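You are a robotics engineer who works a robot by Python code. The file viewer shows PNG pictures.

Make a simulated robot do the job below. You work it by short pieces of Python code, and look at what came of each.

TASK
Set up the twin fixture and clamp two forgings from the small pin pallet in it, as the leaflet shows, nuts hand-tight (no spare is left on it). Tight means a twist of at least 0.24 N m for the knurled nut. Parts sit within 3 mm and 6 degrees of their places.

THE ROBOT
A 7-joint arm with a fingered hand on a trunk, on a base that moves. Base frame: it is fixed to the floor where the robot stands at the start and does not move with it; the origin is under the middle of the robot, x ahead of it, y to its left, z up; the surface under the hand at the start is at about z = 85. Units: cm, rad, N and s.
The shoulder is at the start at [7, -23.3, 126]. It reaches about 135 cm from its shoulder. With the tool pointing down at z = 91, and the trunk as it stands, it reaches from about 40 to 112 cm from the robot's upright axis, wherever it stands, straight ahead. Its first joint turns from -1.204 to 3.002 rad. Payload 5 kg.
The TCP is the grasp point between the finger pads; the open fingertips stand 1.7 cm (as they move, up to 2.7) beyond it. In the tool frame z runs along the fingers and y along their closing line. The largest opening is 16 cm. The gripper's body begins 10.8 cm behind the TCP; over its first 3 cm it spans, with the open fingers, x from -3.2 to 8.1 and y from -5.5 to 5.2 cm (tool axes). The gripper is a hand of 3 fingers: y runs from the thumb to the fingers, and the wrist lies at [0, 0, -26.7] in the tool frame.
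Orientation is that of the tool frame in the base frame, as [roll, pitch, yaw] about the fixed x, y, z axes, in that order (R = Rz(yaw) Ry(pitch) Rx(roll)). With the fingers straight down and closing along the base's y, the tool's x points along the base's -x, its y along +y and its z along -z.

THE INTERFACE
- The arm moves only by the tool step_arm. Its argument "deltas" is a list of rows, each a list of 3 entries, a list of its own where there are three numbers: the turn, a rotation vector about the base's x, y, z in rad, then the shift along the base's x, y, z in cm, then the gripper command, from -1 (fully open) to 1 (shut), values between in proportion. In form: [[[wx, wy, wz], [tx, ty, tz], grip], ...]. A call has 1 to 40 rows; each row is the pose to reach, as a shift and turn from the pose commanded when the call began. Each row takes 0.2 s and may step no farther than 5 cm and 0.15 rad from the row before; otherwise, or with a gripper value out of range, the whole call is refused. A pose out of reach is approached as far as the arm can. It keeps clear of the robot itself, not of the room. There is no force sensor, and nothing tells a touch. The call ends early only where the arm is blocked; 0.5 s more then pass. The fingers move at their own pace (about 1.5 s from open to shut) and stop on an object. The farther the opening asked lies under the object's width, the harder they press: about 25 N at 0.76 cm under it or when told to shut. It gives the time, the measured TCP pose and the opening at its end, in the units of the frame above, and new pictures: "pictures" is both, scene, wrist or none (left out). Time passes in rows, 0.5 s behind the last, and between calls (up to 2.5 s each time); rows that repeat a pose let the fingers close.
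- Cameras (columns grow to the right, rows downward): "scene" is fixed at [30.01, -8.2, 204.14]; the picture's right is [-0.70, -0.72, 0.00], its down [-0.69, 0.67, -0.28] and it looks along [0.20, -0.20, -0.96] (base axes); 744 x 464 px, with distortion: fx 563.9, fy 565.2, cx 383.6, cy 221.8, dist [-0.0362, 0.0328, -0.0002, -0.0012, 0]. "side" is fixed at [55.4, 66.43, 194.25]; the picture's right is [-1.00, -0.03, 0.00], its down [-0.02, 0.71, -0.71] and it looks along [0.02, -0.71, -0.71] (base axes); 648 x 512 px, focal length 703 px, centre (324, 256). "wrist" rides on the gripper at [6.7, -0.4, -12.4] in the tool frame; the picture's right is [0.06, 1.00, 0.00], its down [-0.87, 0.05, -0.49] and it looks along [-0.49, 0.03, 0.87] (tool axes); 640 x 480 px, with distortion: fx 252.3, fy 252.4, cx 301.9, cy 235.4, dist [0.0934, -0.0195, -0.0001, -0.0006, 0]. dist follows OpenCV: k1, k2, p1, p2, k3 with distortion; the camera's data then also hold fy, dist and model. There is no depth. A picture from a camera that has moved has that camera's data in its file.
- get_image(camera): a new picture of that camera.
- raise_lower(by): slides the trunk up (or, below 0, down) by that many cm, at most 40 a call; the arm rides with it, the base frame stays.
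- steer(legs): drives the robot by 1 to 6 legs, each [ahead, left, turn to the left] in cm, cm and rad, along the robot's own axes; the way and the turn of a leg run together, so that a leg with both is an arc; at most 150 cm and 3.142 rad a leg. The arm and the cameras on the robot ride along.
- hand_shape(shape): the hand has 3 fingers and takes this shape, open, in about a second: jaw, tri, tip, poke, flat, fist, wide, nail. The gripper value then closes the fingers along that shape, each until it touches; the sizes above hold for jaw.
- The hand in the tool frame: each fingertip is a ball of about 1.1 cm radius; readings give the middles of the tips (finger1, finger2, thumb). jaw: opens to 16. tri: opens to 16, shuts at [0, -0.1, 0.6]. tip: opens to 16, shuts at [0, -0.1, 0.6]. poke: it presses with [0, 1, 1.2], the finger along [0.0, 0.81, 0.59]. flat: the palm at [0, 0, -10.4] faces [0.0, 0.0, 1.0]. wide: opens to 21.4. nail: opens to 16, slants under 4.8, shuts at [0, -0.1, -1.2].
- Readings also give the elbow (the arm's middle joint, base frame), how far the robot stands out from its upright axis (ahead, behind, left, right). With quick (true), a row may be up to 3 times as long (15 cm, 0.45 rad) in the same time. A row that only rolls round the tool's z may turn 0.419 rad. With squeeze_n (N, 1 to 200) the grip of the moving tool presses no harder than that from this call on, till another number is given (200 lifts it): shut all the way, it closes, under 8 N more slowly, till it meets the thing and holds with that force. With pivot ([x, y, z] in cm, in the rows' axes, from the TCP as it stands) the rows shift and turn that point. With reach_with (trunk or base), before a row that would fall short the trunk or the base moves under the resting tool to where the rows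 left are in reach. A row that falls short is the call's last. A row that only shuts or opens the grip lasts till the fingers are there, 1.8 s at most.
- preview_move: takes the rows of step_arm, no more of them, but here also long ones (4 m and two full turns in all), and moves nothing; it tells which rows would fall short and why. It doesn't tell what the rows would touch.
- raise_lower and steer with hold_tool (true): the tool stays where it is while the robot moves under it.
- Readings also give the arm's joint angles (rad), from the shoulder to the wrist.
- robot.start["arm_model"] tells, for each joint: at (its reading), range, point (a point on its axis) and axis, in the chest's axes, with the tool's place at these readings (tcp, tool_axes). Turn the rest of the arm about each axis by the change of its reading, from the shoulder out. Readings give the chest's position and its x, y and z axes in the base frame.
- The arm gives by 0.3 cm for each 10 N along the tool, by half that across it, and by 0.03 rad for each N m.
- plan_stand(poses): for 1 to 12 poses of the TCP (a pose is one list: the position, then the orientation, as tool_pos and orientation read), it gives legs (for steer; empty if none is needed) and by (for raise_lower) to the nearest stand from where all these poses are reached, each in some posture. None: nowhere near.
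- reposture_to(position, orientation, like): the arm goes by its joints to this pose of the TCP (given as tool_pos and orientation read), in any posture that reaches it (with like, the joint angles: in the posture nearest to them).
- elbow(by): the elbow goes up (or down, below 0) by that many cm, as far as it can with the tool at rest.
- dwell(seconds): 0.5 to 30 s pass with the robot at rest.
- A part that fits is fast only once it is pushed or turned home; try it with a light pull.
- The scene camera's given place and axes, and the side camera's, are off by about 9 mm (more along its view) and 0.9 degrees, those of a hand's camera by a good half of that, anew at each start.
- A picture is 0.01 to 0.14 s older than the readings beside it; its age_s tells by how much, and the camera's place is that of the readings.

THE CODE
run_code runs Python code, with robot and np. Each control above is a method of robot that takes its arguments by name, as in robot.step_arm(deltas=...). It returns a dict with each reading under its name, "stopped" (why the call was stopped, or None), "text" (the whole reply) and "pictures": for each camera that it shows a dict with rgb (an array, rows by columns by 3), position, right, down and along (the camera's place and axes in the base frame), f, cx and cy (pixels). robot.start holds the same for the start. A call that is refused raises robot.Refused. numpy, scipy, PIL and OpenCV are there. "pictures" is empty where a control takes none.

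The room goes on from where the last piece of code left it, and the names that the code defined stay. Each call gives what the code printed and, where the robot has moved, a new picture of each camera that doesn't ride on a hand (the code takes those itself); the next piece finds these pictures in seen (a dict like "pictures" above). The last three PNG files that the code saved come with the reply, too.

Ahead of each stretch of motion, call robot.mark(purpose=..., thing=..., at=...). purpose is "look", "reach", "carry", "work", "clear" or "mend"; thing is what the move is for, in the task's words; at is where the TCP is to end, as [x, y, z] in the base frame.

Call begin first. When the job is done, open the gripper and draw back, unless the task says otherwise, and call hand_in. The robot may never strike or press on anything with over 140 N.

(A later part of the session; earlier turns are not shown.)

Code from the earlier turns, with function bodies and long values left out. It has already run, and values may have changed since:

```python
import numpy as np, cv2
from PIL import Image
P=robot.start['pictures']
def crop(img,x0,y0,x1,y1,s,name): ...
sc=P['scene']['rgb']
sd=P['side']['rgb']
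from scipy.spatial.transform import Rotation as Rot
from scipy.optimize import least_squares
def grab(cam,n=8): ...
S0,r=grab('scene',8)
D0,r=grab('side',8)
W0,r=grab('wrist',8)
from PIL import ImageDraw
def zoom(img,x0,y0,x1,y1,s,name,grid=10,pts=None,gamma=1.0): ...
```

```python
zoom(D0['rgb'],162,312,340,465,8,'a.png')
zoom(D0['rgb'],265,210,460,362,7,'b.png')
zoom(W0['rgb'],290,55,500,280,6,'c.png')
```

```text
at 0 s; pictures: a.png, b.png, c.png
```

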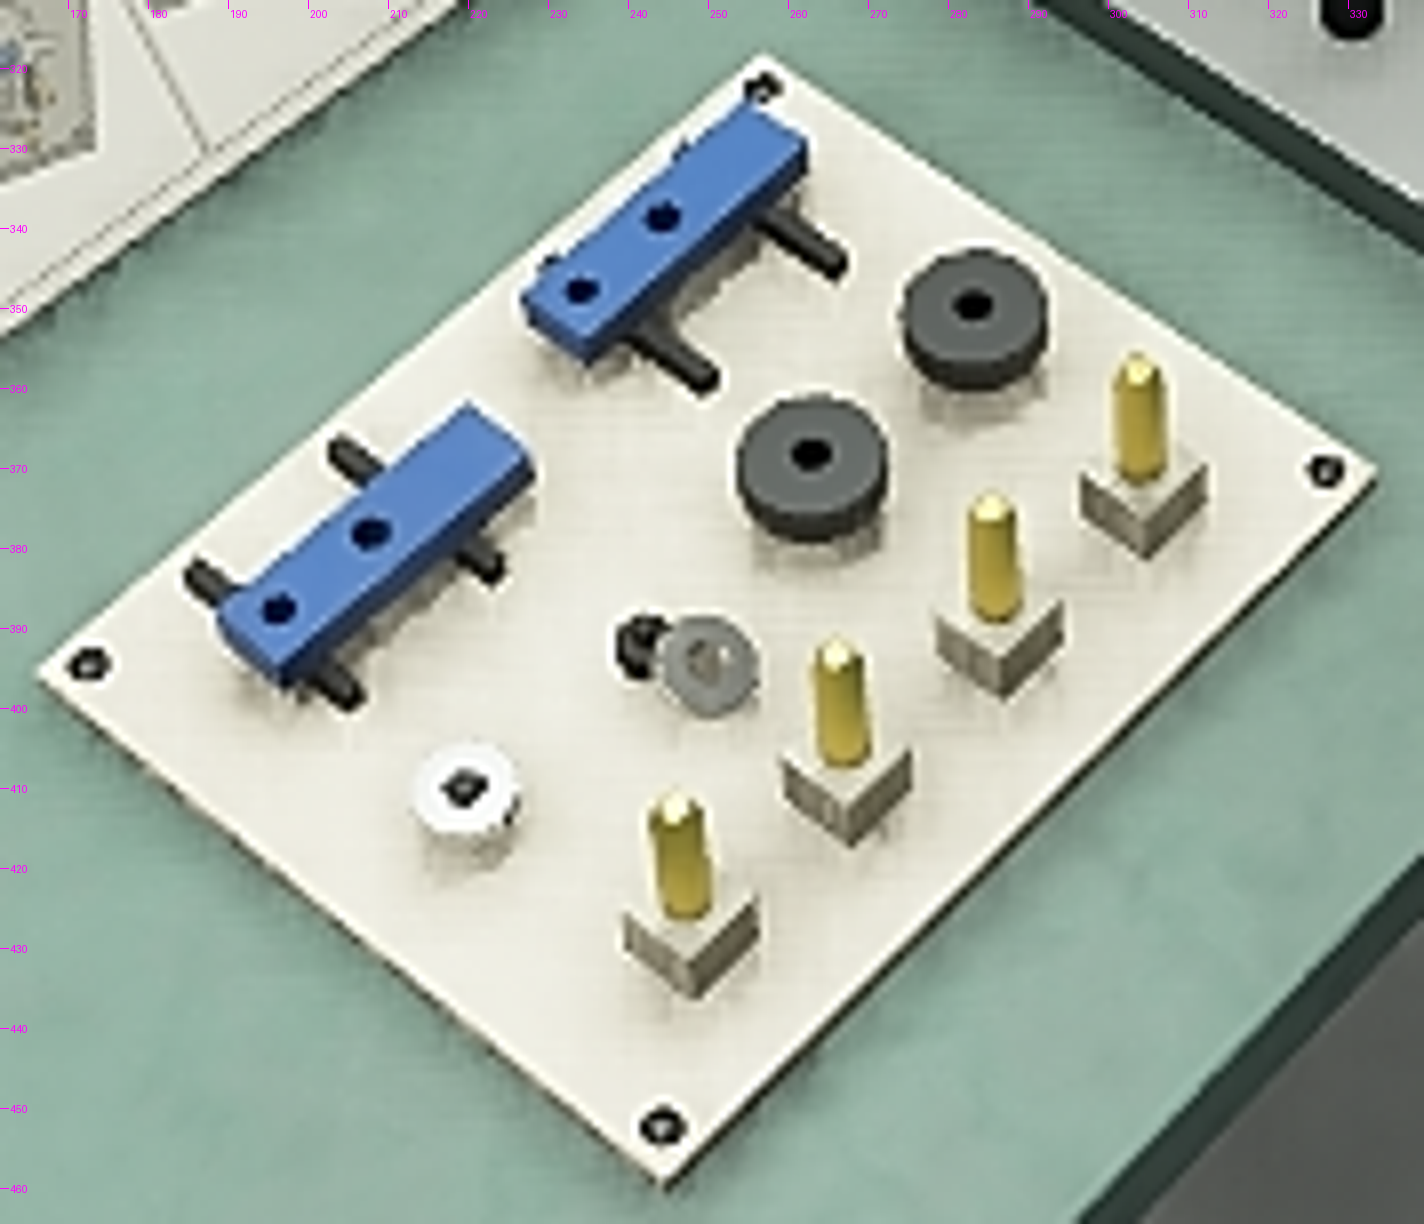

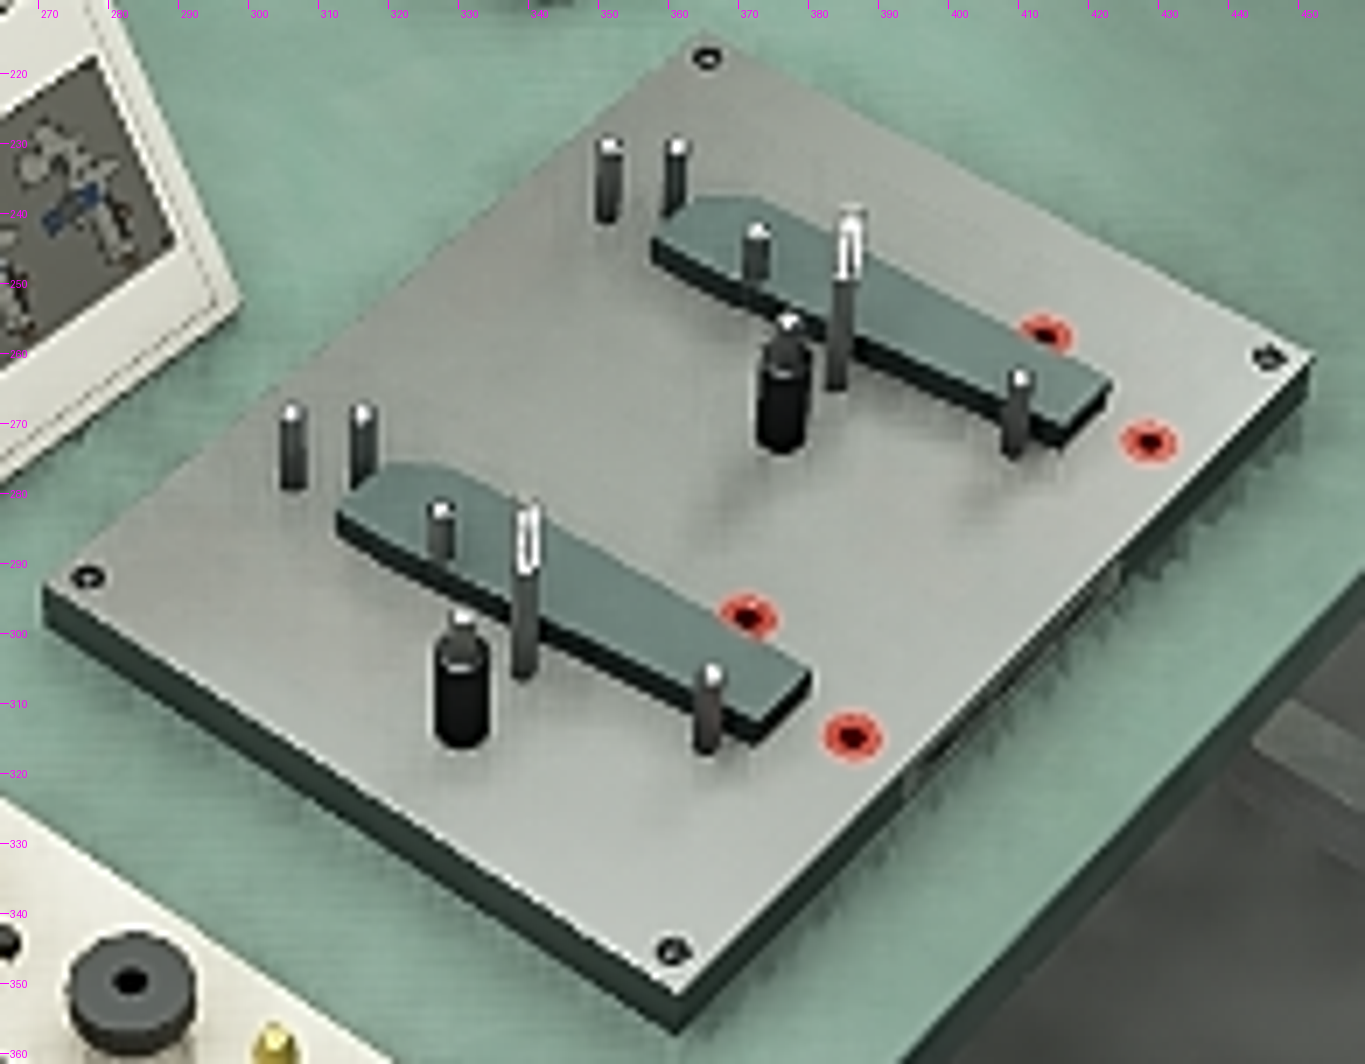

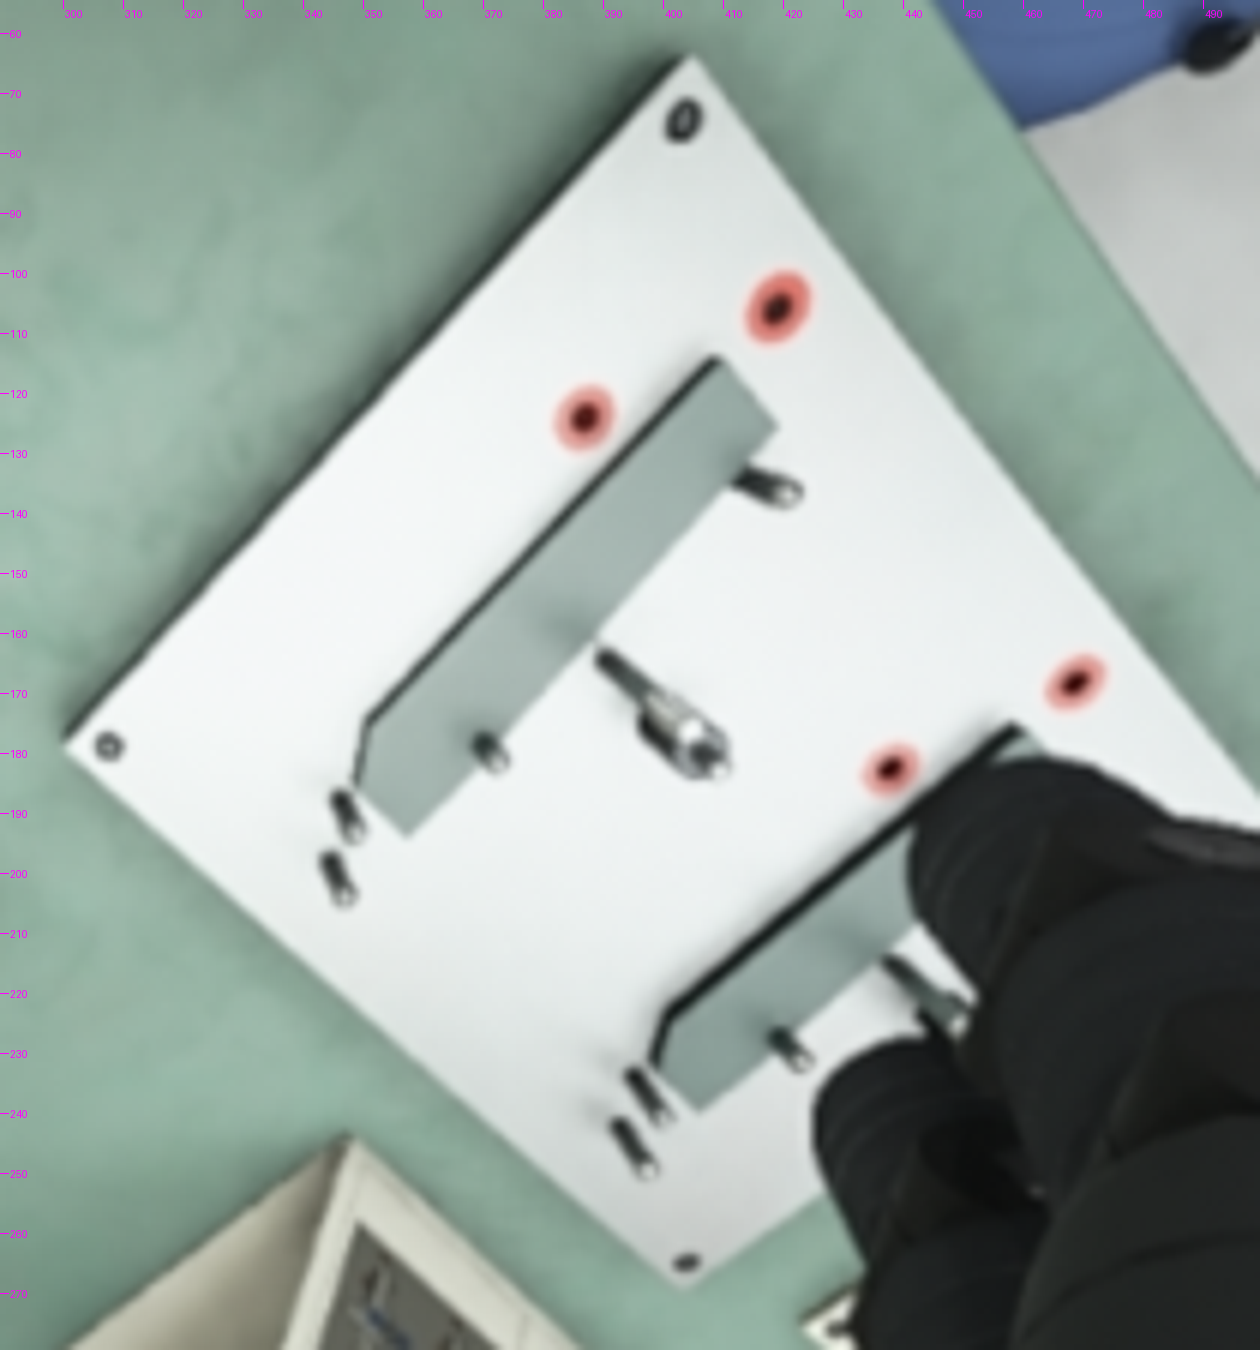

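```python
def camR(c): 
    M=np.array([c['right'],c['down'],c['along']],float); U,_,Vt=np.linalg.svd(M); return U@Vt
def projRC(c,Rm,C,X):
    X=np.atleast_2d(X); q=(X-C)@Rm.T; x=q[:,0]/q[:,2]; y=q[:,1]/q[:,2]
    d=c.get('dist',None)
    if d is not None:
        k1,k2,p1,p2,k3=d; r2=x*x+y*y; f=1+k1*r2+k2*r2*r2+k3*r2**3
        x,y=x*f+2*p1*x*y+p2*(r2+2*x*x), y*f+p1*(r2+2*y*y)+2*p2*x*y
    return np.stack([c['f']*x+c['cx'],c.get('fy',c['f'])*y+c['cy']],1)
def Z(x0,y0,s): return lambda X,Y:(x0+X/s-0.5,y0+Y/s-0.5)
def toolR(r): return Rot.from_euler('xyz',r['orientation']).as_matrix()
# views: name -> dict(cam, kind)
views={'S0':dict(c=S0,kind='scene'),'D0':dict(c=D0,kind='side'),'W0':dict(c=W0,kind='wrist')}
obs={} # (view,pt)->(u,v,sigma)
def add(view,z,d,sig=0.3):
    for k,v in d.items(): obs[(view,k)]=(*z(*v),sig)
add('S0',Z(200,195,10),dict(T1=(106,201),T2=(1105,97),T3=(1164,904),T4=(122,1017),s1a=(220,310),s1b=(349,299),s2a=(715,205),s2b=(844,190),w1=(223,597),w2=(507,644),n1=(737,533),n2=(998,501)))
add('S0',Z(200,195,10),dict(p1=(218,828),p2=(462,803),p3=(705,776),p4=(947,753)),0.6)
add('D0',Z(162,312,8),dict(T1=(89,664),T2=(762,88),T3=(1325,470),T4=(662,1126),s1a=(279,608),s1b=(370,532),s2a=(581,290),s2b=(662,216),w1=(465,788),w2=(708,662),n1=(811,453),n2=(972,304)))
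add('D0',Z(162,312,8),dict(p1=(676,803),p2=(838,650),p3=(991,505),p4=(1138,366)),0.6)
add('S0',Z(335,168,8),dict(F1=(79,191),F2=(1153,78),F3=(1281,839),F4=(151,963),HA1=(547,704),HA2=(504,895),HB1=(1110,642),HB2=(1075,833)))
add('D0',Z(265,210,7),dict(F1=(88,577),F2=(707,58),F3=(1268,357),F4=(673,952),HA1=(747,617),HA2=(852,737),HB1=(1045,335),HB2=(1149,441)))
add('W0',Z(290,55,6),dict(F1=(686,1263),F2=(109,746),F3=(683,120),HB1=(585,417),HB2=(778,308),HA1=(891,769),HA2=(1075,682)))
add('S0',Z(335,168,8),dict(studB=(903,452),heelB=(785,490),heelA=(202,550),gB1=(887,138),gB2=(944,188),gB3=(912,347),gB4=(960,705),gA1=(327,196),gA2=(382,250),gA3=(341,407),gA4=(382,768)),0.6)
add('D0',Z(265,210,7),dict(studB=(851,212),heelB=(789,320),heelA=(463,615),gB1=(609,145),gB2=(677,145),gB3=(758,231),gB4=(1021,377),gA1=(292,412),gA2=(363,412),gA3=(441,509),gA4=(712,672)),0.6)
cal={'scene':np.zeros(6),'side':np.zeros(6),'wrist':np.zeros(6)}
def pose_of(c,kind,cal_=None):
    d=(cal_ or cal)[kind]; R0=camR(c)
    return Rot.from_rotvec(d[:3]).as_matrix()@R0, np.array(c['position'])+R0.T@d[3:]
def proj(c,kind,X): 
    Rm,C=pose_of(c,kind); return projRC(c,Rm,C,X)
def ray(c,kind,u,v):
    Rm,C=pose_of(c,kind)
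    K=np.array([[c['f'],0,c['cx']],[0,c.get('fy',c['f']),c['cy']],[0,0,1]])
    d=c.get('dist',None); d=np.zeros(5) if d is None else np.array(d)
    p=cv2.undistortPointsIter(np.array([[[u,v]]],float),K,d,None,None,(3,100,1e-10))[0,0]
    w=Rm.T@np.array([p[0],p[1],1]); return C,w/np.linalg.norm(w)
def onz(c,kind,u,v,z):
    C,w=ray(c,kind,u,v); return C+w*(z-C[2])/w[2]
def tri(rays):
    A=np.zeros((3,3));b=np.zeros(3)
    for C,w in rays: M=np.eye(3)-np.outer(w,w);A+=M;b+=M@C
    return np.linalg.solve(A,b)
pts={}
planes=[['T1','T2','T3','T4'],['F1','F2','F3','F4'],['HA1','HA2','HB1','HB2'],['p1','p2','p3','p4'],['s1a','s1b','s2a','s2b']]
def BA(verbose=True):
    names=sorted({k for _,k in obs}); names=[n for n in names if sum(1 for (v,k) in obs if k==n)>=2]
    for n in names:
        if n not in pts: pts[n]=tri([ray(views[v]['c'],views[v]['kind'],*o[:2]) for (v,k),o in obs.items() if k==n])
    kinds=['scene','side','wrist']; wv=[v for v in views if views[v]['kind']=='wrist' and any(a==v for a,_ in obs)]
    x0=np.concatenate([cal[k] for k in kinds]+[np.zeros(6*len(wv))]+[pts[n] for n in names]); off=18+6*len(wv)
    byv={v:[(names.index(k),o) for (vv,k),o in obs.items() if vv==v and k in names] for v in views}
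    def res(x):
        c={k:x[6*i:6*i+6] for i,k in enumerate(kinds)}; X=x[off:].reshape(-1,3); out=[]
        for v,l in byv.items():
            if not l: continue
            Rm,C=pose_of(views[v]['c'],views[v]['kind'],c)
            if v in wv:
                e=x[18+6*wv.index(v):24+6*wv.index(v)]; Rm=Rot.from_rotvec(e[:3]).as_matrix()@Rm; C=C+e[3:]
            uv=projRC(views[v]['c'],Rm,C,X[[i for i,_ in l]]); o=np.array([o for _,o in l])
            out.append(((uv-o[:,:2])/o[:,2:3]).ravel())
        for k,(sr,st) in zip(kinds,[(0.01,0.7),(0.01,0.7),(0.006,0.35)]): out.append(c[k]/np.array([sr]*3+[st]*3))
        out.append((x[18:off].reshape(-1,6)/np.array([0.002]*3+[0.04]*3)).ravel())
        for pl in planes:
            z=np.array([X[names.index(n),2] for n in pl if n in names]); out.append((z-z.mean())/0.02)
        return np.concatenate(out)
    s=least_squares(res,x0,loss='soft_l1',f_scale=2,x_scale='jac')
    for i,k in enumerate(kinds): cal[k]=s.x[6*i:6*i+6]
    for i,n in enumerate(names): pts[n]=s.x[off+3*i:off+3*i+3]
    for i,v in enumerate(wv): views[v]['e']=s.x[18+6*i:24+6*i]
    if verbose:
        cov=np.linalg.inv(s.jac.T@s.jac); sd_=np.sqrt(np.diag(cov))
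        print('rms',np.sqrt(np.mean(s.fun**2)))
        for i,k in enumerate(kinds): print(k,cal[k].round(4),sd_[6*i:6*i+6].round(4))
        for v in wv: print(v,views[v]['e'].round(4))
        for i,n in enumerate(names): print(n,pts[n].round(2),sd_[off+3*i:off+3*i+3].round(2))
    return s
np.set_printoptions(suppress=True,linewidth=160)
s=BA()
```

```text
rms 0.24261186544652594
scene [-0.0062  0.0092 -0.0088  0.2999  0.1764  0.2333] [0.0048 0.0043 0.0043 0.5306 0.552  0.4177]
side [-0.0038 -0.0048  0.0001 -0.2066  0.6765  0.0588] [0.0032 0.0036 0.0041 0.5366 0.5481 0.5994]
wrist [ 0.0023 -0.0027  0.0023 -0.0656  0.1072 -0.1571] [0.0046 0.0051 0.0045 0.3393 0.3335 0.3298]
W0 [ 0.0003 -0.0003  0.0002  0.0003 -0.0008  0.0024]
F1 [ 67.16 -31.12  85.53] [0.42 0.39 0.56]
F2 [ 48.34 -54.76  85.53] [0.4  0.42 0.56]
F3 [ 31.25 -41.24  85.53] [0.38 0.38 0.56]
F4 [ 50.06 -17.57  85.53] [0.38 0.36 0.56]
HA1 [ 47.67 -29.98  85.57] [0.38 0.37 0.56]
HA2 [ 44.77 -25.48  85.57] [0.38 0.37 0.56]
HB1 [ 38.12 -41.98  85.57] [0.38 0.38 0.56]
HB2 [ 35.25 -37.47  85.57] [0.37 0.37 0.56]
T1 [84.71 -6.27 84.39] [0.49 0.43 0.57]
T2 [ 70.77 -23.78  84.39] [0.43 0.4  0.57]
T3 [ 56.41 -12.39  84.39] [0.4  0.38 0.57]
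T4 [70.34  5.17 84.39] [0.45 0.42 0.57]
gA1 [ 61.28 -35.19  88.55] [0.41 0.42 0.61]
gA2 [ 59.14 -35.15  88.63] [0.41 0.42 0.61]
gA3 [ 56.75 -31.26  88.64] [0.4  0.41 0.61]
gA4 [ 48.97 -25.13  88.67] [0.38 0.39 0.6 ]
gB1 [ 51.76 -47.19  88.5 ] [0.4  0.45 0.63]
gB2 [ 49.65 -47.22  88.54] [0.4  0.45 0.63]
gB3 [ 47.18 -43.32  88.56] [0.39 0.43 0.62]
gB4 [ 39.49 -37.03  88.73] [0.38 0.41 0.61]
heelA [ 56.08 -25.61  90.37] [0.39 0.39 0.59]
heelB [ 46.52 -37.55  90.44] [0.38 0.41 0.6 ]
n1 [ 68.4  -11.23  86.26] [0.43 0.39 0.57]
n2 [ 64.94 -15.71  86.23] [0.41 0.39 0.57]
p1 [70.08  0.64 89.93] [0.44 0.41 0.54]
p2 [66.92 -3.31 89.93] [0.43 0.4  0.54]
p3 [63.81 -7.25 89.93] [0.41 0.39 0.54]
p4 [ 60.67 -11.15  89.93] [0.4  0.39 0.54]
s1a [80.11 -6.52 86.38] [0.47 0.42 0.56]
s1b [78.33 -8.67 86.38] [0.46 0.41 0.56]
s2a [ 74.27 -15.77  86.38] [0.44 0.4  0.56]
s2b [ 72.55 -18.03  86.38] [0.44 0.4  0.56]
studB [ 44.74 -39.83  92.76] [0.38 0.41 0.59]
w1 [75.42 -2.37 85.63] [0.46 0.42 0.57]
w2 [70.38 -6.07 85.28] [0.44 0.4  0.57]
at 0 s; pictures: none, as the robot has not moved
```

```python
def frame():
    global U,V,O,ang
    u=(pts['F2']-pts['F1'])+(pts['F3']-pts['F4']); v=(pts['F1']-pts['F4'])+(pts['F2']-pts['F3'])
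    a1=np.arctan2(u[1],u[0])+np.pi/2; a2=np.arctan2(v[1],v[0]); ang=(a1*1.5+a2)/2.5
    V=np.array([np.cos(ang),np.sin(ang),0]); U=np.array([np.sin(ang),-np.cos(ang),0])
    O=np.mean([pts[k] for k in ('F1','F2','F3','F4')],0)
frame(); print(np.degrees(ang),U,V,O)
def toT(X): X=np.asarray(X)-O; return np.stack([X@U,X@V,X[...,2]],-1)
def fromT(u,v,w): return O+u*U+v*V+np.array([0,0,w])
for k in pts: print(k,toT(pts[k]).round(2))
for nm,a,b in [('leafTL',(177,53),(65,228)),('leafTR',(396,42),(245,128)),('leafBR',(399,167),(300,253)),('leafBL',(214,177),(144,366))]:
    X=tri([ray(S0,'scene',*a),ray(D0,'side',*b)]); print(nm,X.round(1),toT(X).round(1))
print(W0['position'],W0['right'],W0['down'],W0['along'])
R0=np.diag([-1.,1,-1])
def Rpsi(psi): return Rot.from_rotvec([0,0,psi]).as_matrix()@R0
cmd=dict(p=np.array(robot.start['tool_pos'],float),R=R0.copy(),g=-1.0)
for psi in (-38.5,51.5,-128.5):
  for tgt in (pts['p1'],pts['HB2']+[0,0,3]):
    d=tgt-cmd['p']
    r=robot.preview_move(deltas=[[[0,0,np.radians(psi)],[d[0],d[1],-15],-1],[[0,0,np.radians(psi)],list(d),-1]]); print(psi,r['text'])
```

```text
-38.44466515695748 [-0.62175852 -0.783209    0.        ] [ 0.783209   -0.62175852  0.        ] [ 49.2015219  -36.17090516  85.53229462]
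F1 [-15.12  10.92  -0.  ]
F2 [15.09 10.89 -0.  ]
F3 [ 15.13 -10.91   0.  ]
F4 [-15.1 -10.9   0. ]
HA1 [-3.89 -5.05  0.04]
HA2 [ -5.62 -10.11   0.04]
HB1 [11.44 -5.06  0.04]
HB2 [  9.69 -10.11   0.04]
T1 [-45.5    9.22  -1.14]
T2 [-23.12   9.19  -1.14]
T3 [-23.11  -9.14  -1.14]
T4 [-45.52  -9.15  -1.14]
gA1 [-8.28  8.85  3.02]
gA2 [-6.98  7.15  3.1 ]
gA3 [-8.54  2.86  3.1 ]
gA4 [-8.5  -7.04  3.13]
gB1 [7.04 8.85 2.97]
gB2 [8.37 7.22 3.01]
gB3 [6.86 2.86 3.03]
gB4 [ 6.71 -7.07  3.2 ]
heelA [-12.55  -1.18   4.84]
heelB [ 2.75 -1.24  4.91]
n1 [-31.47  -0.47   0.73]
n2 [-25.82  -0.39   0.7 ]
p1 [-41.81  -6.54   4.4 ]
p2 [-36.75  -6.55   4.4 ]
p3 [-31.73  -6.54   4.4 ]
p4 [-26.73  -6.57   4.4 ]
s1a [-42.45   5.77   0.85]
s1b [-39.65   5.71   0.85]
s2a [-31.56   6.95   0.85]
s2b [-28.72   7.01   0.85]
studB [ 5.64 -1.22  7.23]
w1 [-42.77  -0.48   0.1 ]
w2 [-36.74  -2.13  -0.25]
leafTL [102.7 -23.  110.1] [-43.6  33.7  24.6]
leafTR [ 74.4 -54.4 110. ] [-1.4 31.1 24.5]
leafBR [ 63.1 -44.3  84. ] [-2.2 15.9 -1.6]
leafBL [ 91.3 -12.7  84.1] [-44.6  18.3  -1.4]
[ 33.83 -56.86 133.12] [-0.063   0.9981  0.0006] [0.8694 0.0546 0.4912] [ 0.4902  0.0314 -0.871 ]
-38.5 would fall short: row 1, 2 (row 1: joint 1, 2, 5 at its end (1 is at the shoulder); short by 12.0 cm and 0.14 rad; another posture of the arm reaches the last pose; with reach_with the robot looks for a place from which the rows are in reach)
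fingertips at the last pose, as now bent (base frame): [[74.5, 8.8, 89.4], [76.8, 6.9, 89.4], [64.3, -6.4, 89.6]]
-38.5 would fall short: row 1, 2 (row 1: joint 4 at its end (1 is at the shoulder); short by 12.1 cm and 0.314 rad; the last pose is in reach with the trunk moved by 20.0 cm; with reach_with the robot looks for a place from which the rows are in reach)
fingertips at the last pose, as now bent (base frame): [[39.6, -29.4, 88.1], [42.0, -31.2, 88.1], [29.5, -44.5, 88.3]]
51.5 would fall short: row 1, 2 (row 1: joint 1, 2, 5 at its end (1 is at the shoulder); short by 12.0 cm and 0.157 rad; another posture of the arm reaches the last pose; with reach_with the robot looks for a place from which the rows are in reach)
fingertips at the last pose, as now bent (base frame): [[62.1, 5.2, 89.4], [63.9, 7.6, 89.4], [77.2, -5.0, 89.6]]
51.5 would fall short: row 1, 2 (row 1: joint 4 at its end (1 is at the shoulder); short by 12.1 cm and 0.436 rad; the last pose is in reach with the trunk moved by 20.0 cm; with reach_with the robot looks for a place from which the rows are in reach)
fingertips at the last pose, as now bent (base frame): [[27.2, -32.9, 88.1], [29.1, -30.6, 88.1], [42.4, -43.1, 88.3]]
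-128.5 would fall short: row 1, 2 (row 1: joint 5, 7 at its end (1 is at the shoulder); short by 19.6 cm and 0.663 rad; another posture of the arm reaches the last pose; with reach_with the robot looks for a place from which the rows are in reach)
fingertips at the last pose, as now bent (base frame): [[78.0, -3.7, 89.4], [76.2, -6.0, 89.4], [62.8, 6.5, 89.6]]
-128.5 would fall short: row 1, 2 (row 1: joint 2, 4 at its end (1 is at the shoulder); short by 11.8 cm and 1.047 rad; the last pose is in reach with the trunk moved by 20.0 cm; with reach_with the robot looks for a place from which the rows are in reach)
fingertips at the last pose, as now bent (base frame): [[43.2, -41.8, 88.1], [41.3, -44.1, 88.1], [28.0, -31.6, 88.3]]
at 0 s; pictures: scene, side
```

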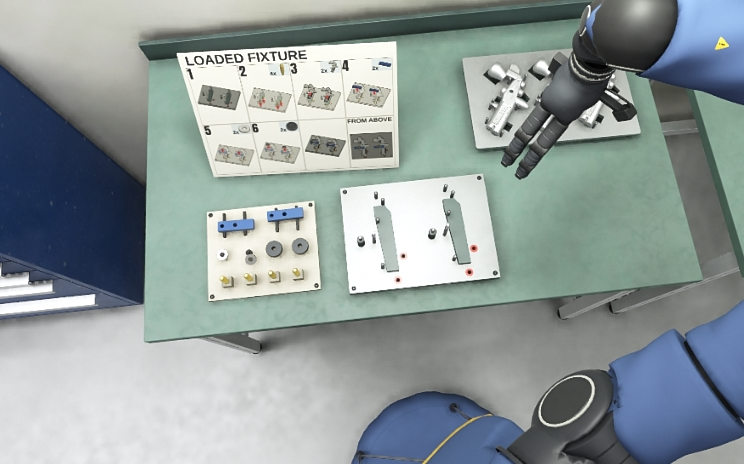

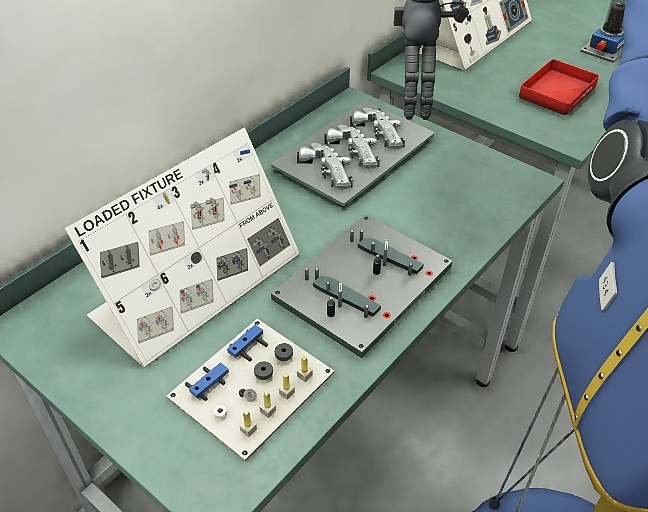

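```python
AM=robot.start['arm_model']; q_at=np.array(AM['at']); rng=np.array(AM['range']); JP=np.array(AM['point']); JA=np.array(AM['axis']); JA/=np.linalg.norm(JA,axis=1)[:,None]
CH=np.array(robot.start['chest position']); CA=np.array(robot.start['chest axes']).T
def fk(q,dz=0,full=False,ch=None):
    Rm=np.eye(3); t=np.zeros(3); ps=[];ax=[]
    for i in range(7):
        ps.append(Rm@JP[i]+t); ax.append(Rm@JA[i])
        Ri=Rot.from_rotvec(JA[i]*(q[i]-q_at[i])).as_matrix()
        t=t+Rm@(JP[i]-Ri@JP[i]); Rm=Rm@Ri
    c=(CH if ch is None else ch)+[0,0,dz]
    p=CA@(Rm@np.array(AM['tcp'])+t)+c; Rt=CA@Rm@np.array(AM['tool_axes']).T
    if full: return p,Rt,np.array(ps)@CA.T+c,np.array(ax)@CA.T
    return p,Rt
def ik(p,Rt,q0,dz=0,it=150,ch=None):
    q=q0.copy(); mid=rng.mean(1); hw=(rng[:,1]-rng[:,0])/2
    for k in range(it):
        pp,RR,ps,ax=fk(q,dz,True,ch)
        e=np.r_[(p-pp)/30,Rot.from_matrix(Rt@RR.T).as_rotvec()]
        J=np.vstack([np.cross(ax,pp-ps).T/30,ax.T])
        Jp=J.T@np.linalg.inv(J@J.T+1e-4*np.eye(6))
        m=np.minimum(q-rng[:,0],rng[:,1]-q); g=-np.sign(q-mid)*np.exp(-m/0.25)*0.3; g[6]=0
        dq=Jp@e+(np.eye(7)-Jp@J)@g
        dq*=min(1,0.2/np.abs(dq).max()); q=q+dq; q[:6]=np.clip(q[:6],rng[:6,0],rng[:6,1])
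        if np.abs(dq).max()<2e-3: break
    return q,np.linalg.norm(e[:3])*30,np.minimum(q-rng[:,0],rng[:,1]-q)[:6].min()
for nm,uv in [('f1',(506,102)),('f2',(551,98)),('f3',(598,95))]:
    X=onz(S0,'scene',*uv,88); print(nm,X.round(1),toT(X).round(1))
tg={'p1':pts['p1']-[0,0,1],'p4hi':pts['p4']+[0,0,10],'s1':pts['s1b'],'HB2':pts['HB2']+[0,0,3],'HB2hi':pts['HB2']+[0,0,14],'studA':fromT(-9.7,-1.2,7),'studB':pts['studB'],'f1':onz(S0,'scene',506,102,88),'f2':onz(S0,'scene',551,98,88)}
for dz in (0,15,22,28):
    print('dz',dz)
    for k,p in tg.items():
        q,e,m=ik(p,Rpsi(np.radians(-38.5)),q_at,dz); print('  ',k,q.round(2),round(e,1),round(m,2),fk(q,dz,True)[2][3].round(0))
```

```text
f1 [ 56.  -71.9  88. ] [23.8 27.5  2.5]
f2 [ 49.3 -80.   88. ] [34.2 27.4  2.5]
f3 [ 42.2 -88.3  88. ] [45.2 26.9  2.5]
dz 0
   p1 [-1.15  2.57  0.95  1.93 -0.97  0.22  2.27] 14.2 0.0 [ 52. -51. 144.]
   p4hi [-0.93  2.57  0.98  2.2  -1.06  0.31  2.26] 1.8 0.0 [ 47. -51. 153.]
   s1 [-1.15  2.57  0.85  1.76 -0.94  0.27  2.03] 11.7 0.0 [ 53. -52. 143.]
   HB2 [-0.5   2.13  0.12  2.51 -0.93 -0.14  1.91] 10.6 0.0 [ 25. -71. 151.]
   HB2hi [-0.1   2.17  0.09  2.51 -1.01  0.21  1.94] 12.5 0.0 [ 14. -69. 158.]
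   studA [-0.82  2.38  0.63  2.36 -0.96  0.12  2.06] 0.0 0.15 [ 40. -60. 152.]
   studB [-0.48  2.16  0.23  2.5  -0.97  0.07  1.83] 0.0 0.02 [ 25. -69. 152.]
   f1 [-0.38  2.04 -0.15  1.84 -0.92  0.28  1.1 ] 0.0 0.53 [ 20. -74. 148.]
   f2 [-0.15  2.02 -0.45  1.8  -0.89  0.31  0.94] 0.0 0.55 [ 14. -75. 148.]
dz 15
   p1 [-1.15  2.57  0.83  1.89 -0.83  0.05  2.25] 22.7 0.0 [ 53. -52. 158.]
   p4hi [-1.12  2.57  0.84  2.16 -0.93  0.07  2.26] 4.1 0.0 [ 52. -52. 160.]
   s1 [-1.15  2.57  0.74  1.72 -0.78  0.14  2.04] 21.4 0.0 [ 52. -52. 158.]
   HB2 [-1.03  2.21  0.17  2.51 -0.67 -0.47  1.79] 0.2 0.0 [ 38. -68. 155.]
   HB2hi [-0.66  2.13  0.15  2.51 -0.89 -0.25  1.89] 8.6 0.0 [ 29. -71. 162.]
   studA [-1.09  2.46  0.53  2.27 -0.78 -0.12  2.01] 0.0 0.07 [ 48. -57. 159.]
   studB [-0.9   2.18  0.25  2.39 -0.78 -0.22  1.76] 0.0 0.12 [ 35. -69. 159.]
   f1 [-0.79  1.97  0.04  1.75 -0.76  0.15  1.09] 0.0 0.37 [ 25. -75. 154.]
   f2 [-0.45  1.81 -0.22  1.7  -0.87  0.14  0.88] 0.0 0.6 [ 16. -78. 151.]
dz 22
   p1 [-1.15  2.57  0.78  1.87 -0.76 -0.02  2.24] 28.5 0.0 [ 52. -52. 165.]
   p4hi [-1.15  2.57  0.77  2.12 -0.85 -0.03  2.24] 7.6 0.0 [ 52. -52. 165.]
   s1 [-1.15  2.57  0.7   1.7  -0.71  0.08  2.03] 27.7 0.0 [ 52. -52. 165.]
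   HB2 [-1.15  2.28  0.17  2.42 -0.5  -0.54  1.73] 4.3 0.0 [ 43. -65. 160.]
   HB2hi [-0.91  2.17  0.18  2.51 -0.76 -0.4   1.83] 3.7 0.0 [ 35. -69. 165.]
   studA [-1.15  2.51  0.48  2.2  -0.69 -0.2   1.98] 3.8 0.0 [ 51. -55. 164.]
   studB [-1.07  2.25  0.23  2.32 -0.64 -0.3   1.73] 0.0 0.09 [ 40. -66. 162.]
   f1 [ 1.2   1.42 -1.66  1.64 -1.11 -0.09  0.87] 0.0 0.35 [ 18. -78. 143.]
   f2 [ 0.54  1.53 -1.02  1.59 -1.09 -0.05  0.71] 0.0 0.38 [ 12. -79. 144.]
dz 28
   p1 [-1.15  2.57  0.75  1.85 -0.71 -0.07  2.22] 33.9 0.0 [ 52. -52. 171.]
   p4hi [-1.15  2.57  0.72  2.09 -0.79 -0.09  2.21] 13.0 0.0 [ 52. -52. 171.]
   s1 [-1.15  2.57  0.67  1.68 -0.65  0.04  2.03] 33.6 0.0 [ 52. -52. 171.]
   HB2 [ 0.99  1.26 -1.79  2.31 -1.06 -0.63  1.57] 0.0 0.2 [ 24. -76. 142.]
   HB2hi [-1.09  2.23  0.17  2.49 -0.62 -0.49  1.78] 0.0 0.02 [ 40. -67. 167.]
   studA [-1.15  2.54  0.46  2.14 -0.62 -0.25  1.96] 11.3 0.0 [ 52. -53. 170.]
   studB [-1.15  2.32  0.21  2.24 -0.51 -0.35  1.71] 3.5 0.0 [ 44. -64. 166.]
   f1 [ 1.06  1.37 -1.61  1.57 -1.02 -0.1   0.85] 0.0 0.44 [ 20. -78. 146.]
   f2 [ 0.68  1.47 -1.26  1.52 -0.99 -0.05  0.7 ] 0.0 0.47 [ 14. -79. 147.]
at 0 s; pictures: none, as the robot has not moved
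```

```python
rs=np.random.RandomState(0)
seeds=[np.array([1.0,1.3,-1.7,2.0,-1.0,-0.3,1.5]),np.array([0.5,0.5,-0.8,2.0,-0.5,-0.5,1.5]),np.array([1.6,0.8,-1.6,1.8,-1.0,0,1.5]),np.array([2.2,1.3,-2.3,1.8,-1.0,0,1.5])]
for dz in (0,12,20,28):
    print('dz',dz)
    for k,p in tg.items():
        best=None
        for s0 in seeds:
            q,e,m=ik(p,Rpsi(np.radians(-38.5)),s0,dz,it=80)
            sc_=m-e
            if best is None or sc_>best[0]: best=(sc_,q,e,m)
        _,q,e,m=best
        print('  ',k,q.round(2),round(e,1),round(m,2),fk(q,dz,True)[2][3].round(0))
poses=[list(map(float,p))+[np.pi,0,float(np.pi+np.radians(-38.5))] for p in tg.values()]
print(robot.plan_stand(poses=poses)['text'])
```

```text
dz 0
   p1 [ 1.94  0.29 -2.11  1.87 -1.07  0.22  2.21] 0.0 0.4 [ 59. -36. 144.]
   p4hi [ 2.18  0.54 -2.11  2.19 -1.11  0.3   2.26] 0.0 0.32 [ 49. -49. 153.]
   s1 [ 1.88  0.4  -2.13  1.71 -1.1   0.22  1.96] 0.0 0.36 [ 58. -42. 140.]
   HB2 [ 2.06  1.37 -2.17  2.51 -1.44 -0.06  1.96] 8.6 0.0 [ 21. -78. 131.]
   HB2hi [ 2.47  1.37 -2.17  2.51 -1.47  0.31  1.98] 10.6 0.0 [ 18. -78. 136.]
   studA [ 2.1   0.91 -2.18  2.35 -1.22  0.1   2.04] 0.0 0.16 [ 40. -66. 143.]
   studB [ 2.21  1.28 -2.23  2.5  -1.41  0.07  1.83] 0.0 0.02 [ 24. -76. 135.]
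   f1 [ 1.87  1.51 -1.93  1.78 -1.47  0.01  0.93] 1.6 0.0 [ 14. -79. 127.]
   f2 [-0.15  2.02 -0.45  1.8  -0.89  0.31  0.94] 0.0 0.55 [ 14. -75. 148.]
dz 12
   p1 [ 1.75  0.28 -2.11  1.8  -1.06  0.06  2.16] 0.0 0.41 [ 61. -36. 146.]
   p4hi [ 1.96  0.53 -2.12  2.17 -1.1   0.08  2.24] 0.0 0.35 [ 54. -49. 155.]
   s1 [ 1.69  0.39 -2.11  1.63 -1.07  0.08  1.9 ] 0.0 0.4 [ 60. -42. 142.]
   HB2 [ 1.59  1.32 -2.08  2.51 -1.28 -0.4   1.85] 2.5 0.0 [ 24. -77. 136.]
   HB2hi [ 2.02  1.37 -2.17  2.51 -1.42 -0.1   1.96] 8.3 0.0 [ 21. -78. 142.]
   studA [ 1.82  0.91 -2.14  2.28 -1.18 -0.13  1.98] 0.0 0.23 [ 44. -66. 145.]
   studB [ 1.8   1.28 -2.11  2.42 -1.31 -0.19  1.76] 0.0 0.1 [ 26. -76. 140.]
   f1 [ 1.56  1.48 -1.86  1.72 -1.27 -0.05  0.91] 0.0 0.19 [ 16. -79. 137.]
   f2 [-0.24  1.76 -0.3   1.71 -1.01  0.11  0.84] 0.0 0.46 [ 13. -79. 146.]
dz 20
   p1 [ 1.61  0.27 -2.1   1.72 -1.05 -0.03  2.1 ] 0.0 0.42 [ 62. -35. 146.]
   p4hi [ 1.82  0.52 -2.14  2.12 -1.08 -0.04  2.2 ] 0.0 0.39 [ 56. -48. 156.]
   s1 [ 1.56  0.38 -2.08  1.55 -1.05  0.    1.84] 0.0 0.41 [ 60. -41. 143.]
   HB2 [ 1.28  1.3  -1.94  2.44 -1.18 -0.54  1.72] 0.0 0.07 [ 24. -76. 139.]
   HB2hi [ 1.71  1.34 -2.11  2.51 -1.33 -0.33  1.89] 4.5 0.0 [ 23. -77. 146.]
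   studA [ 1.63  0.9  -2.1   2.2  -1.15 -0.25  1.91] 0.0 0.31 [ 44. -65. 146.]
   studB [ 1.53  1.26 -2.01  2.33 -1.22 -0.33  1.68] 0.0 0.18 [ 27. -76. 143.]
   f1 [ 1.36  1.43 -1.82  1.66 -1.12 -0.07  0.89] 0.0 0.34 [ 18. -78. 143.]
   f2 [ 1.14  1.55 -1.62  1.62 -1.09 -0.03  0.73] 0.0 0.37 [ 12. -79. 144.]
dz 28
   p1 [ 1.47  0.27 -2.07  1.62 -1.05 -0.12  2.01] 0.0 0.42 [ 62. -35. 147.]
   p4hi [ 1.66  0.52 -2.13  2.04 -1.07 -0.15  2.13] 0.0 0.39 [ 57. -48. 156.]
   s1 [ 1.42  0.36 -2.04  1.44 -1.03 -0.07  1.76] 0.0 0.43 [ 60. -40. 144.]
   HB2 [ 0.99  1.26 -1.78  2.31 -1.06 -0.63  1.57] 0.0 0.2 [ 24. -76. 142.]
   HB2hi [ 1.43  1.3  -2.03  2.49 -1.21 -0.49  1.77] 0.0 0.02 [ 25. -77. 150.]
   studA [ 1.46  0.89 -2.06  2.1  -1.09 -0.35  1.82] 0.0 0.38 [ 45. -65. 148.]
   studB [ 1.27  1.23 -1.9   2.22 -1.12 -0.44  1.58] 0.0 0.29 [ 28. -75. 146.]
   f1 [ 1.18  1.36 -1.77  1.57 -0.99 -0.08  0.86] 0.0 0.47 [ 21. -77. 147.]
   f2 [ 1.03  1.47 -1.65  1.53 -0.95 -0.03  0.72] 0.0 0.52 [ 15. -79. 149.]
legs: [[-7.5, 7.5, 0.0]]
by: 0.0
at 0 s; pictures: scene, side
```

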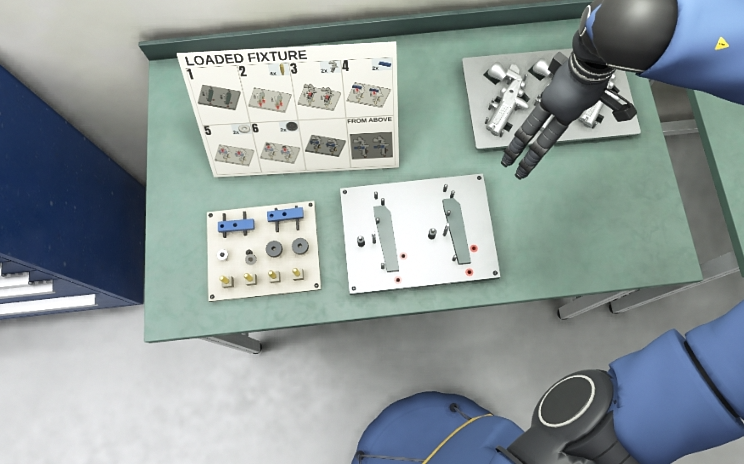

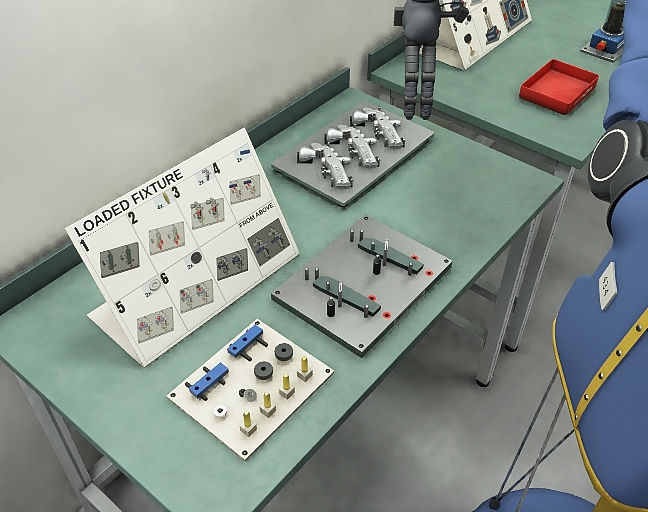

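```python
import time
tg2={'p1':pts['p1']-[0,0,1],'p1hi':pts['p1']+[0,0,10],'s1':pts['s1b'],'HB2':pts['HB2']+[0,0,3],'HB2hi':pts['HB2']+[0,0,13],'studBhi':pts['studB']+[0,0,8],'f1':onz(S0,'scene',506,102,88),'f2hi':onz(S0,'scene',551,98,88)+[0,0,12]}
sA=np.array([-0.5,2.1,0.2,2.0,-0.9,0.1,1.8]); sB=np.array([1.6,0.9,-2.0,2.0,-1.1,-0.1,1.8])
t0=time.time()
for (bx,by) in [(-12,8),(-12,20),(-5,22),(0,30),(-8,30),(-15,0),(-20,10)]:
  for dz in (0,10,20):
    out=[]
    for s0 in (sA,sB):
        ms=[]
        for k,p in tg2.items():
            q,e,m=ik(p,Rpsi(np.radians(-38.5)),s0,dz,it=50,ch=CH+[bx,by,0]); ms.append(m-e/30)
        out.append(np.round(ms,2))
    print((bx,by),dz,out[0],out[1])
print(time.time()-t0)
```

```text
(-12, 8) 0 [-0.48 -0.42 -0.49  0.13  0.11  0.32  0.4   0.39] [ 0.36  0.34  0.33  0.03 -0.09 -0.    0.09 -0.17]
(-12, 8) 10 [-0.63 -0.47 -0.68  0.21  0.13  0.34  0.2   0.48] [ 0.37  0.36  0.35  0.17  0.03  0.08  0.23 -0.  ]
(-12, 8) 20 [-0.88 -0.61 -0.96  0.1   0.21  0.34 -0.04  0.34] [0.38 0.37 0.38 0.32 0.17 0.18 0.36 0.16]
(-12, 20) 0 [-0.21 -0.16 -0.25  0.29  0.27  0.39  0.28  0.37] [ 0.33  0.3   0.3  -0.1  -0.37 -0.18  0.1  -0.1 ]
(-12, 20) 10 [-0.34 -0.2  -0.46  0.35  0.29  0.47  0.09  0.35] [ 0.35  0.32  0.34  0.13 -0.1  -0.02  0.23  0.04]
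(-12, 20) 20 [-0.64 -0.32 -0.78  0.28  0.35  0.48 -0.34  0.15] [0.38 0.35 0.39 0.33 0.13 0.13 0.37 0.19]
(-5, 22) 0 [-0.05 -0.02 -0.04  0.21  0.18  0.38  0.45  0.42] [ 0.32  0.29  0.3   0.21  0.18 -0.43  0.04 -0.21]
(-5, 22) 10 [-0.15 -0.05 -0.23  0.27  0.21  0.39  0.23  0.52] [ 0.35  0.32  0.34  0.21  0.21 -0.16  0.2  -0.02]
(-5, 22) 20 [-0.47 -0.13 -0.59  0.38  0.27  0.44 -0.09  0.31] [0.38 0.34 0.39 0.39 0.21 0.08 0.36 0.16]
(0, 30) 0 [0.09 0.11 0.09 0.28 0.26 0.39 0.45 0.44] [ 0.28  0.24  0.27  0.28  0.26  0.37  0.03 -0.18]
(0, 30) 10 [ 0.04  0.09 -0.    0.34  0.28  0.44  0.21  0.46] [ 0.32  0.28  0.32  0.35  0.28  0.42  0.2  -0.  ]
(0, 30) 20 [-0.28  0.05 -0.42  0.43  0.34  0.49 -0.2   0.22] [0.36 0.31 0.39 0.45 0.35 0.18 0.37 0.17]
(-8, 30) 0 [0.02 0.04 0.01 0.38 0.36 0.41 0.2  0.35] [ 0.29  0.25  0.28  0.37  0.37 -0.44  0.09 -0.36]
(-8, 30) 10 [-0.04  0.03 -0.22  0.44  0.38  0.51 -0.01  0.21] [ 0.33  0.29  0.33  0.22  0.37 -0.16  0.24  0.1 ]
(-8, 30) 20 [-0.4  -0.02 -0.59  0.54  0.44  0.58 -0.55 -0.05] [0.37 0.32 0.39 0.39 0.22 0.09 0.4  0.2 ]
(-15, 0) 0 [-0.75 -0.69 -0.77  0.13  0.1   0.28  0.35  0.38] [ 0.36  0.35  0.33  0.13  0.09  0.11  0.12 -0.12]
(-15, 0) 10 [-0.9  -0.74 -0.94  0.2   0.13  0.29  0.17  0.44] [0.37 0.36 0.35 0.21 0.13 0.17 0.24 0.03]
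(-15, 0) 20 [-1.13 -0.88 -1.19  0.    0.2   0.22 -0.06  0.32] [0.37 0.37 0.36 0.32 0.21 0.24 0.36 0.18]
(-20, 10) 0 [-0.63 -0.58 -0.72  0.31  0.29  0.3   0.2   0.32] [ 0.33  0.31  0.3   0.09  0.    0.06  0.14 -0.03]
(-20, 10) 10 [-0.78 -0.62 -0.89  0.3   0.31  0.33  0.03  0.3 ] [0.35 0.33 0.33 0.2  0.09 0.13 0.26 0.08]
(-20, 10) 20 [-1.02 -0.76 -1.15  0.08  0.3   0.26 -0.41  0.12] [0.37 0.35 0.36 0.33 0.2  0.22 0.36 0.21]
9.38703179359436
at 0 s; pictures: none, as the robot has not moved
```

```python
for k,p in tg2.items():
    q,e,m=ik(p,Rpsi(np.radians(-38.5)),sB,22,it=80,ch=CH+[-11,6,0]); print(k,q.round(2),round(e,1),round(m,2))
robot.mark(purpose='reach',thing='locating pin',at=[60.7,-11.2,89.0])
r=robot.steer(legs=[[-11,6,0]]); print(r['text'])
r=robot.raise_lower(by=22); print(r['text'])
r=robot.hand_shape(shape='tri'); print(r['text'])
```

```text
p1 [ 1.55  0.32 -2.06  1.45 -1.08  0.04  1.82] 0.0 0.39
p1hi [ 1.73  0.33 -2.1   1.56 -1.09  0.16  1.91] 0.0 0.38
s1 [ 1.49  0.35 -2.04  1.2  -1.08  0.1   1.56] 0.0 0.38
HB2 [ 1.36  1.29 -1.94  2.19 -1.12 -0.37  1.51] 0.0 0.32
HB2hi [ 1.67  1.33 -2.05  2.31 -1.26 -0.24  1.61] 0.0 0.2
studBhi [ 1.76  1.24 -2.08  2.13 -1.26 -0.12  1.52] 0.0 0.21
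f1 [ 1.43  1.22 -1.93  1.28 -1.08  0.09  0.76] 0.0 0.38
f2hi [ 1.68  1.4  -1.99  1.33 -1.28  0.09  0.62] 0.0 0.19
clock: 1.9
tool_pos: [29.39, -50.51, 120.83]
orientation: [3.139, -0.001, 3.14]
gripper_width: 16.01
shape: jaw
fingertips: [[1.51, 9.02, 0.6], [-1.51, 9.03, 0.53], [-0.02, -9.15, 0.59]]
joint angles: [0.374, 2.175, -0.061, 2.264, -1.457, 0.654, 0.593]
elbow: [-12.19, -63.53, 157.01]
trunk travel left (down, up): [-65.0, 29.0]
robot x, y, heading: [-11.26, 6.15, -0.003]
stands out: [46.6, 28.0, 28.0, 80.7]
chest position: [-10.81, 5.43, 125.87]
chest axes: [[1.0, -0.0016, -0.0012], [0.0016, 1.0, 0.0055], [0.0011, -0.0055, 1.0]]
clock: 5.0
tool_pos: [29.47, -50.59, 142.55]
orientation: [3.139, -0.001, 3.14]
gripper_width: 16.01
shape: jaw
fingertips: [[1.51, 9.02, 0.6], [-1.51, 9.03, 0.53], [-0.02, -9.15, 0.59]]
joint angles: [0.374, 2.178, -0.058, 2.262, -1.457, 0.658, 0.593]
elbow: [-12.44, -63.83, 178.68]
trunk travel left (down, up): [-87.0, 7.0]
robot x, y, heading: [-11.23, 6.14, -0.003]
stands out: [46.6, 28.0, 28.0, 80.8]
chest position: [-10.84, 5.24, 147.65]
chest axes: [[1.0, -0.0014, -0.0013], [0.0014, 1.0, 0.0057], [0.0013, -0.0057, 1.0]]
clock: 5.9
tool_pos: [29.45, -50.57, 142.59]
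orientation: [3.139, -0.001, 3.14]
gripper_width: 16.01
shape: tri
fingertips: [[1.51, 9.02, 0.6], [-1.51, 9.03, 0.53], [-0.02, -9.15, 0.59]]
joint angles: [0.375, 2.178, -0.058, 2.262, -1.457, 0.658, 0.593]
elbow: [-12.24, -63.43, 179.2]
trunk travel left (down, up): [-87.0, 7.0]
robot x, y, heading: [-11.23, 6.14, -0.003]
stands out: [46.6, 28.0, 28.0, 80.7]
chest position: [-10.84, 5.25, 147.66]
chest axes: [[1.0, -0.0014, -0.0013], [0.0014, 1.0, 0.0056], [0.0013, -0.0056, 1.0]]
at 6 s; pictures: scene, side
```

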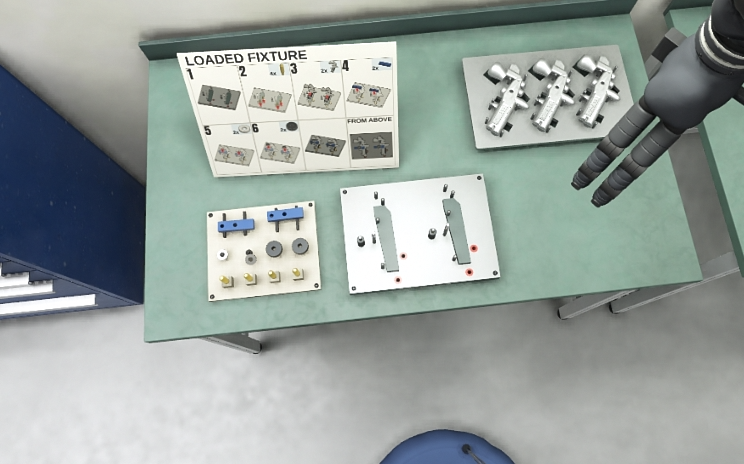

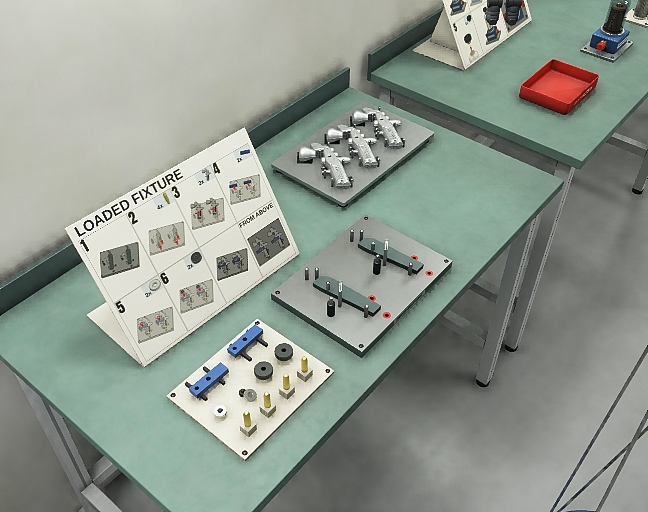

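```python
S1,_=grab('scene',6); D1,_=grab('side',6); W1,_=grab('wrist',4); W1['r']=r
psi0=ang
p=fromT(-4,-6,19)
q,e,m=ik(p,Rpsi(psi0),sB,0,it=120,ch=np.array(r['chest position'])); print(q,e,m,p)
def eul(Rm): return [float(a) for a in Rot.from_matrix(Rm).as_euler('xyz')]
r=robot.reposture_to(position=[float(a) for a in p],orientation=eul(Rpsi(psi0)),like=[float(a) for a in q]); print(r['text'])
cmd=dict(p=p.copy(),R=Rpsi(psi0),g=-1.0)
W2,_=grab('wrist',4); W2['r']=r
for W in (W1,W2):
    Rt=toolR(W['r']); print(Rt.T@(W['position']-np.array(W['r']['tool_pos'])), (camR(W)@Rt).round(4))
zoom(W2['rgb'],0,0,640,480,2,'a.png',grid=50)
zoom(S1['rgb'],455,40,650,155,7,'b.png')
```

```text
[ 1.87291965  1.02889818 -2.14672223  2.18892123 -1.22520226 -0.05250882  1.77717136] 0.00025091068341139136 0.24087774151557806 [ 46.98930199 -29.30751802 104.53229462]
clock: 13.0
tool_pos: [47.22, -29.46, 104.43]
orientation: [-3.138, -0.002, 2.471]
gripper_width: 16.01
shape: tri
fingertips: [[1.51, 9.02, 0.6], [-1.51, 9.03, 0.53], [-0.02, -9.15, 0.59]]
joint angles: [1.822, 1.035, -2.079, 2.194, -1.265, -0.066, 1.785]
elbow: [26.65, -63.78, 154.01]
trunk travel left (down, up): [-87.0, 7.0]
robot x, y, heading: [-11.22, 6.14, -0.003]
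stands out: [66.6, 28.0, 28.0, 79.9]
chest position: [-10.45, 5.34, 148.06]
chest axes: [[1.0, -0.0013, -0.0039], [0.0013, 1.0, 0.0045], [0.0039, -0.0046, 1.0]]
[  6.79179317  -0.40843155 -12.48431533] [[ 0.0606  0.9982  0.0004]
 [-0.8708  0.0531 -0.4888]
 [-0.4879  0.0293  0.8724]]
[  6.81369341  -0.40063392 -12.41503824] [[ 0.0639  0.998   0.    ]
 [-0.8683  0.0556 -0.493 ]
 [-0.492   0.0315  0.87  ]]
at 13 s; pictures: scene, side, a.png, b.png
```

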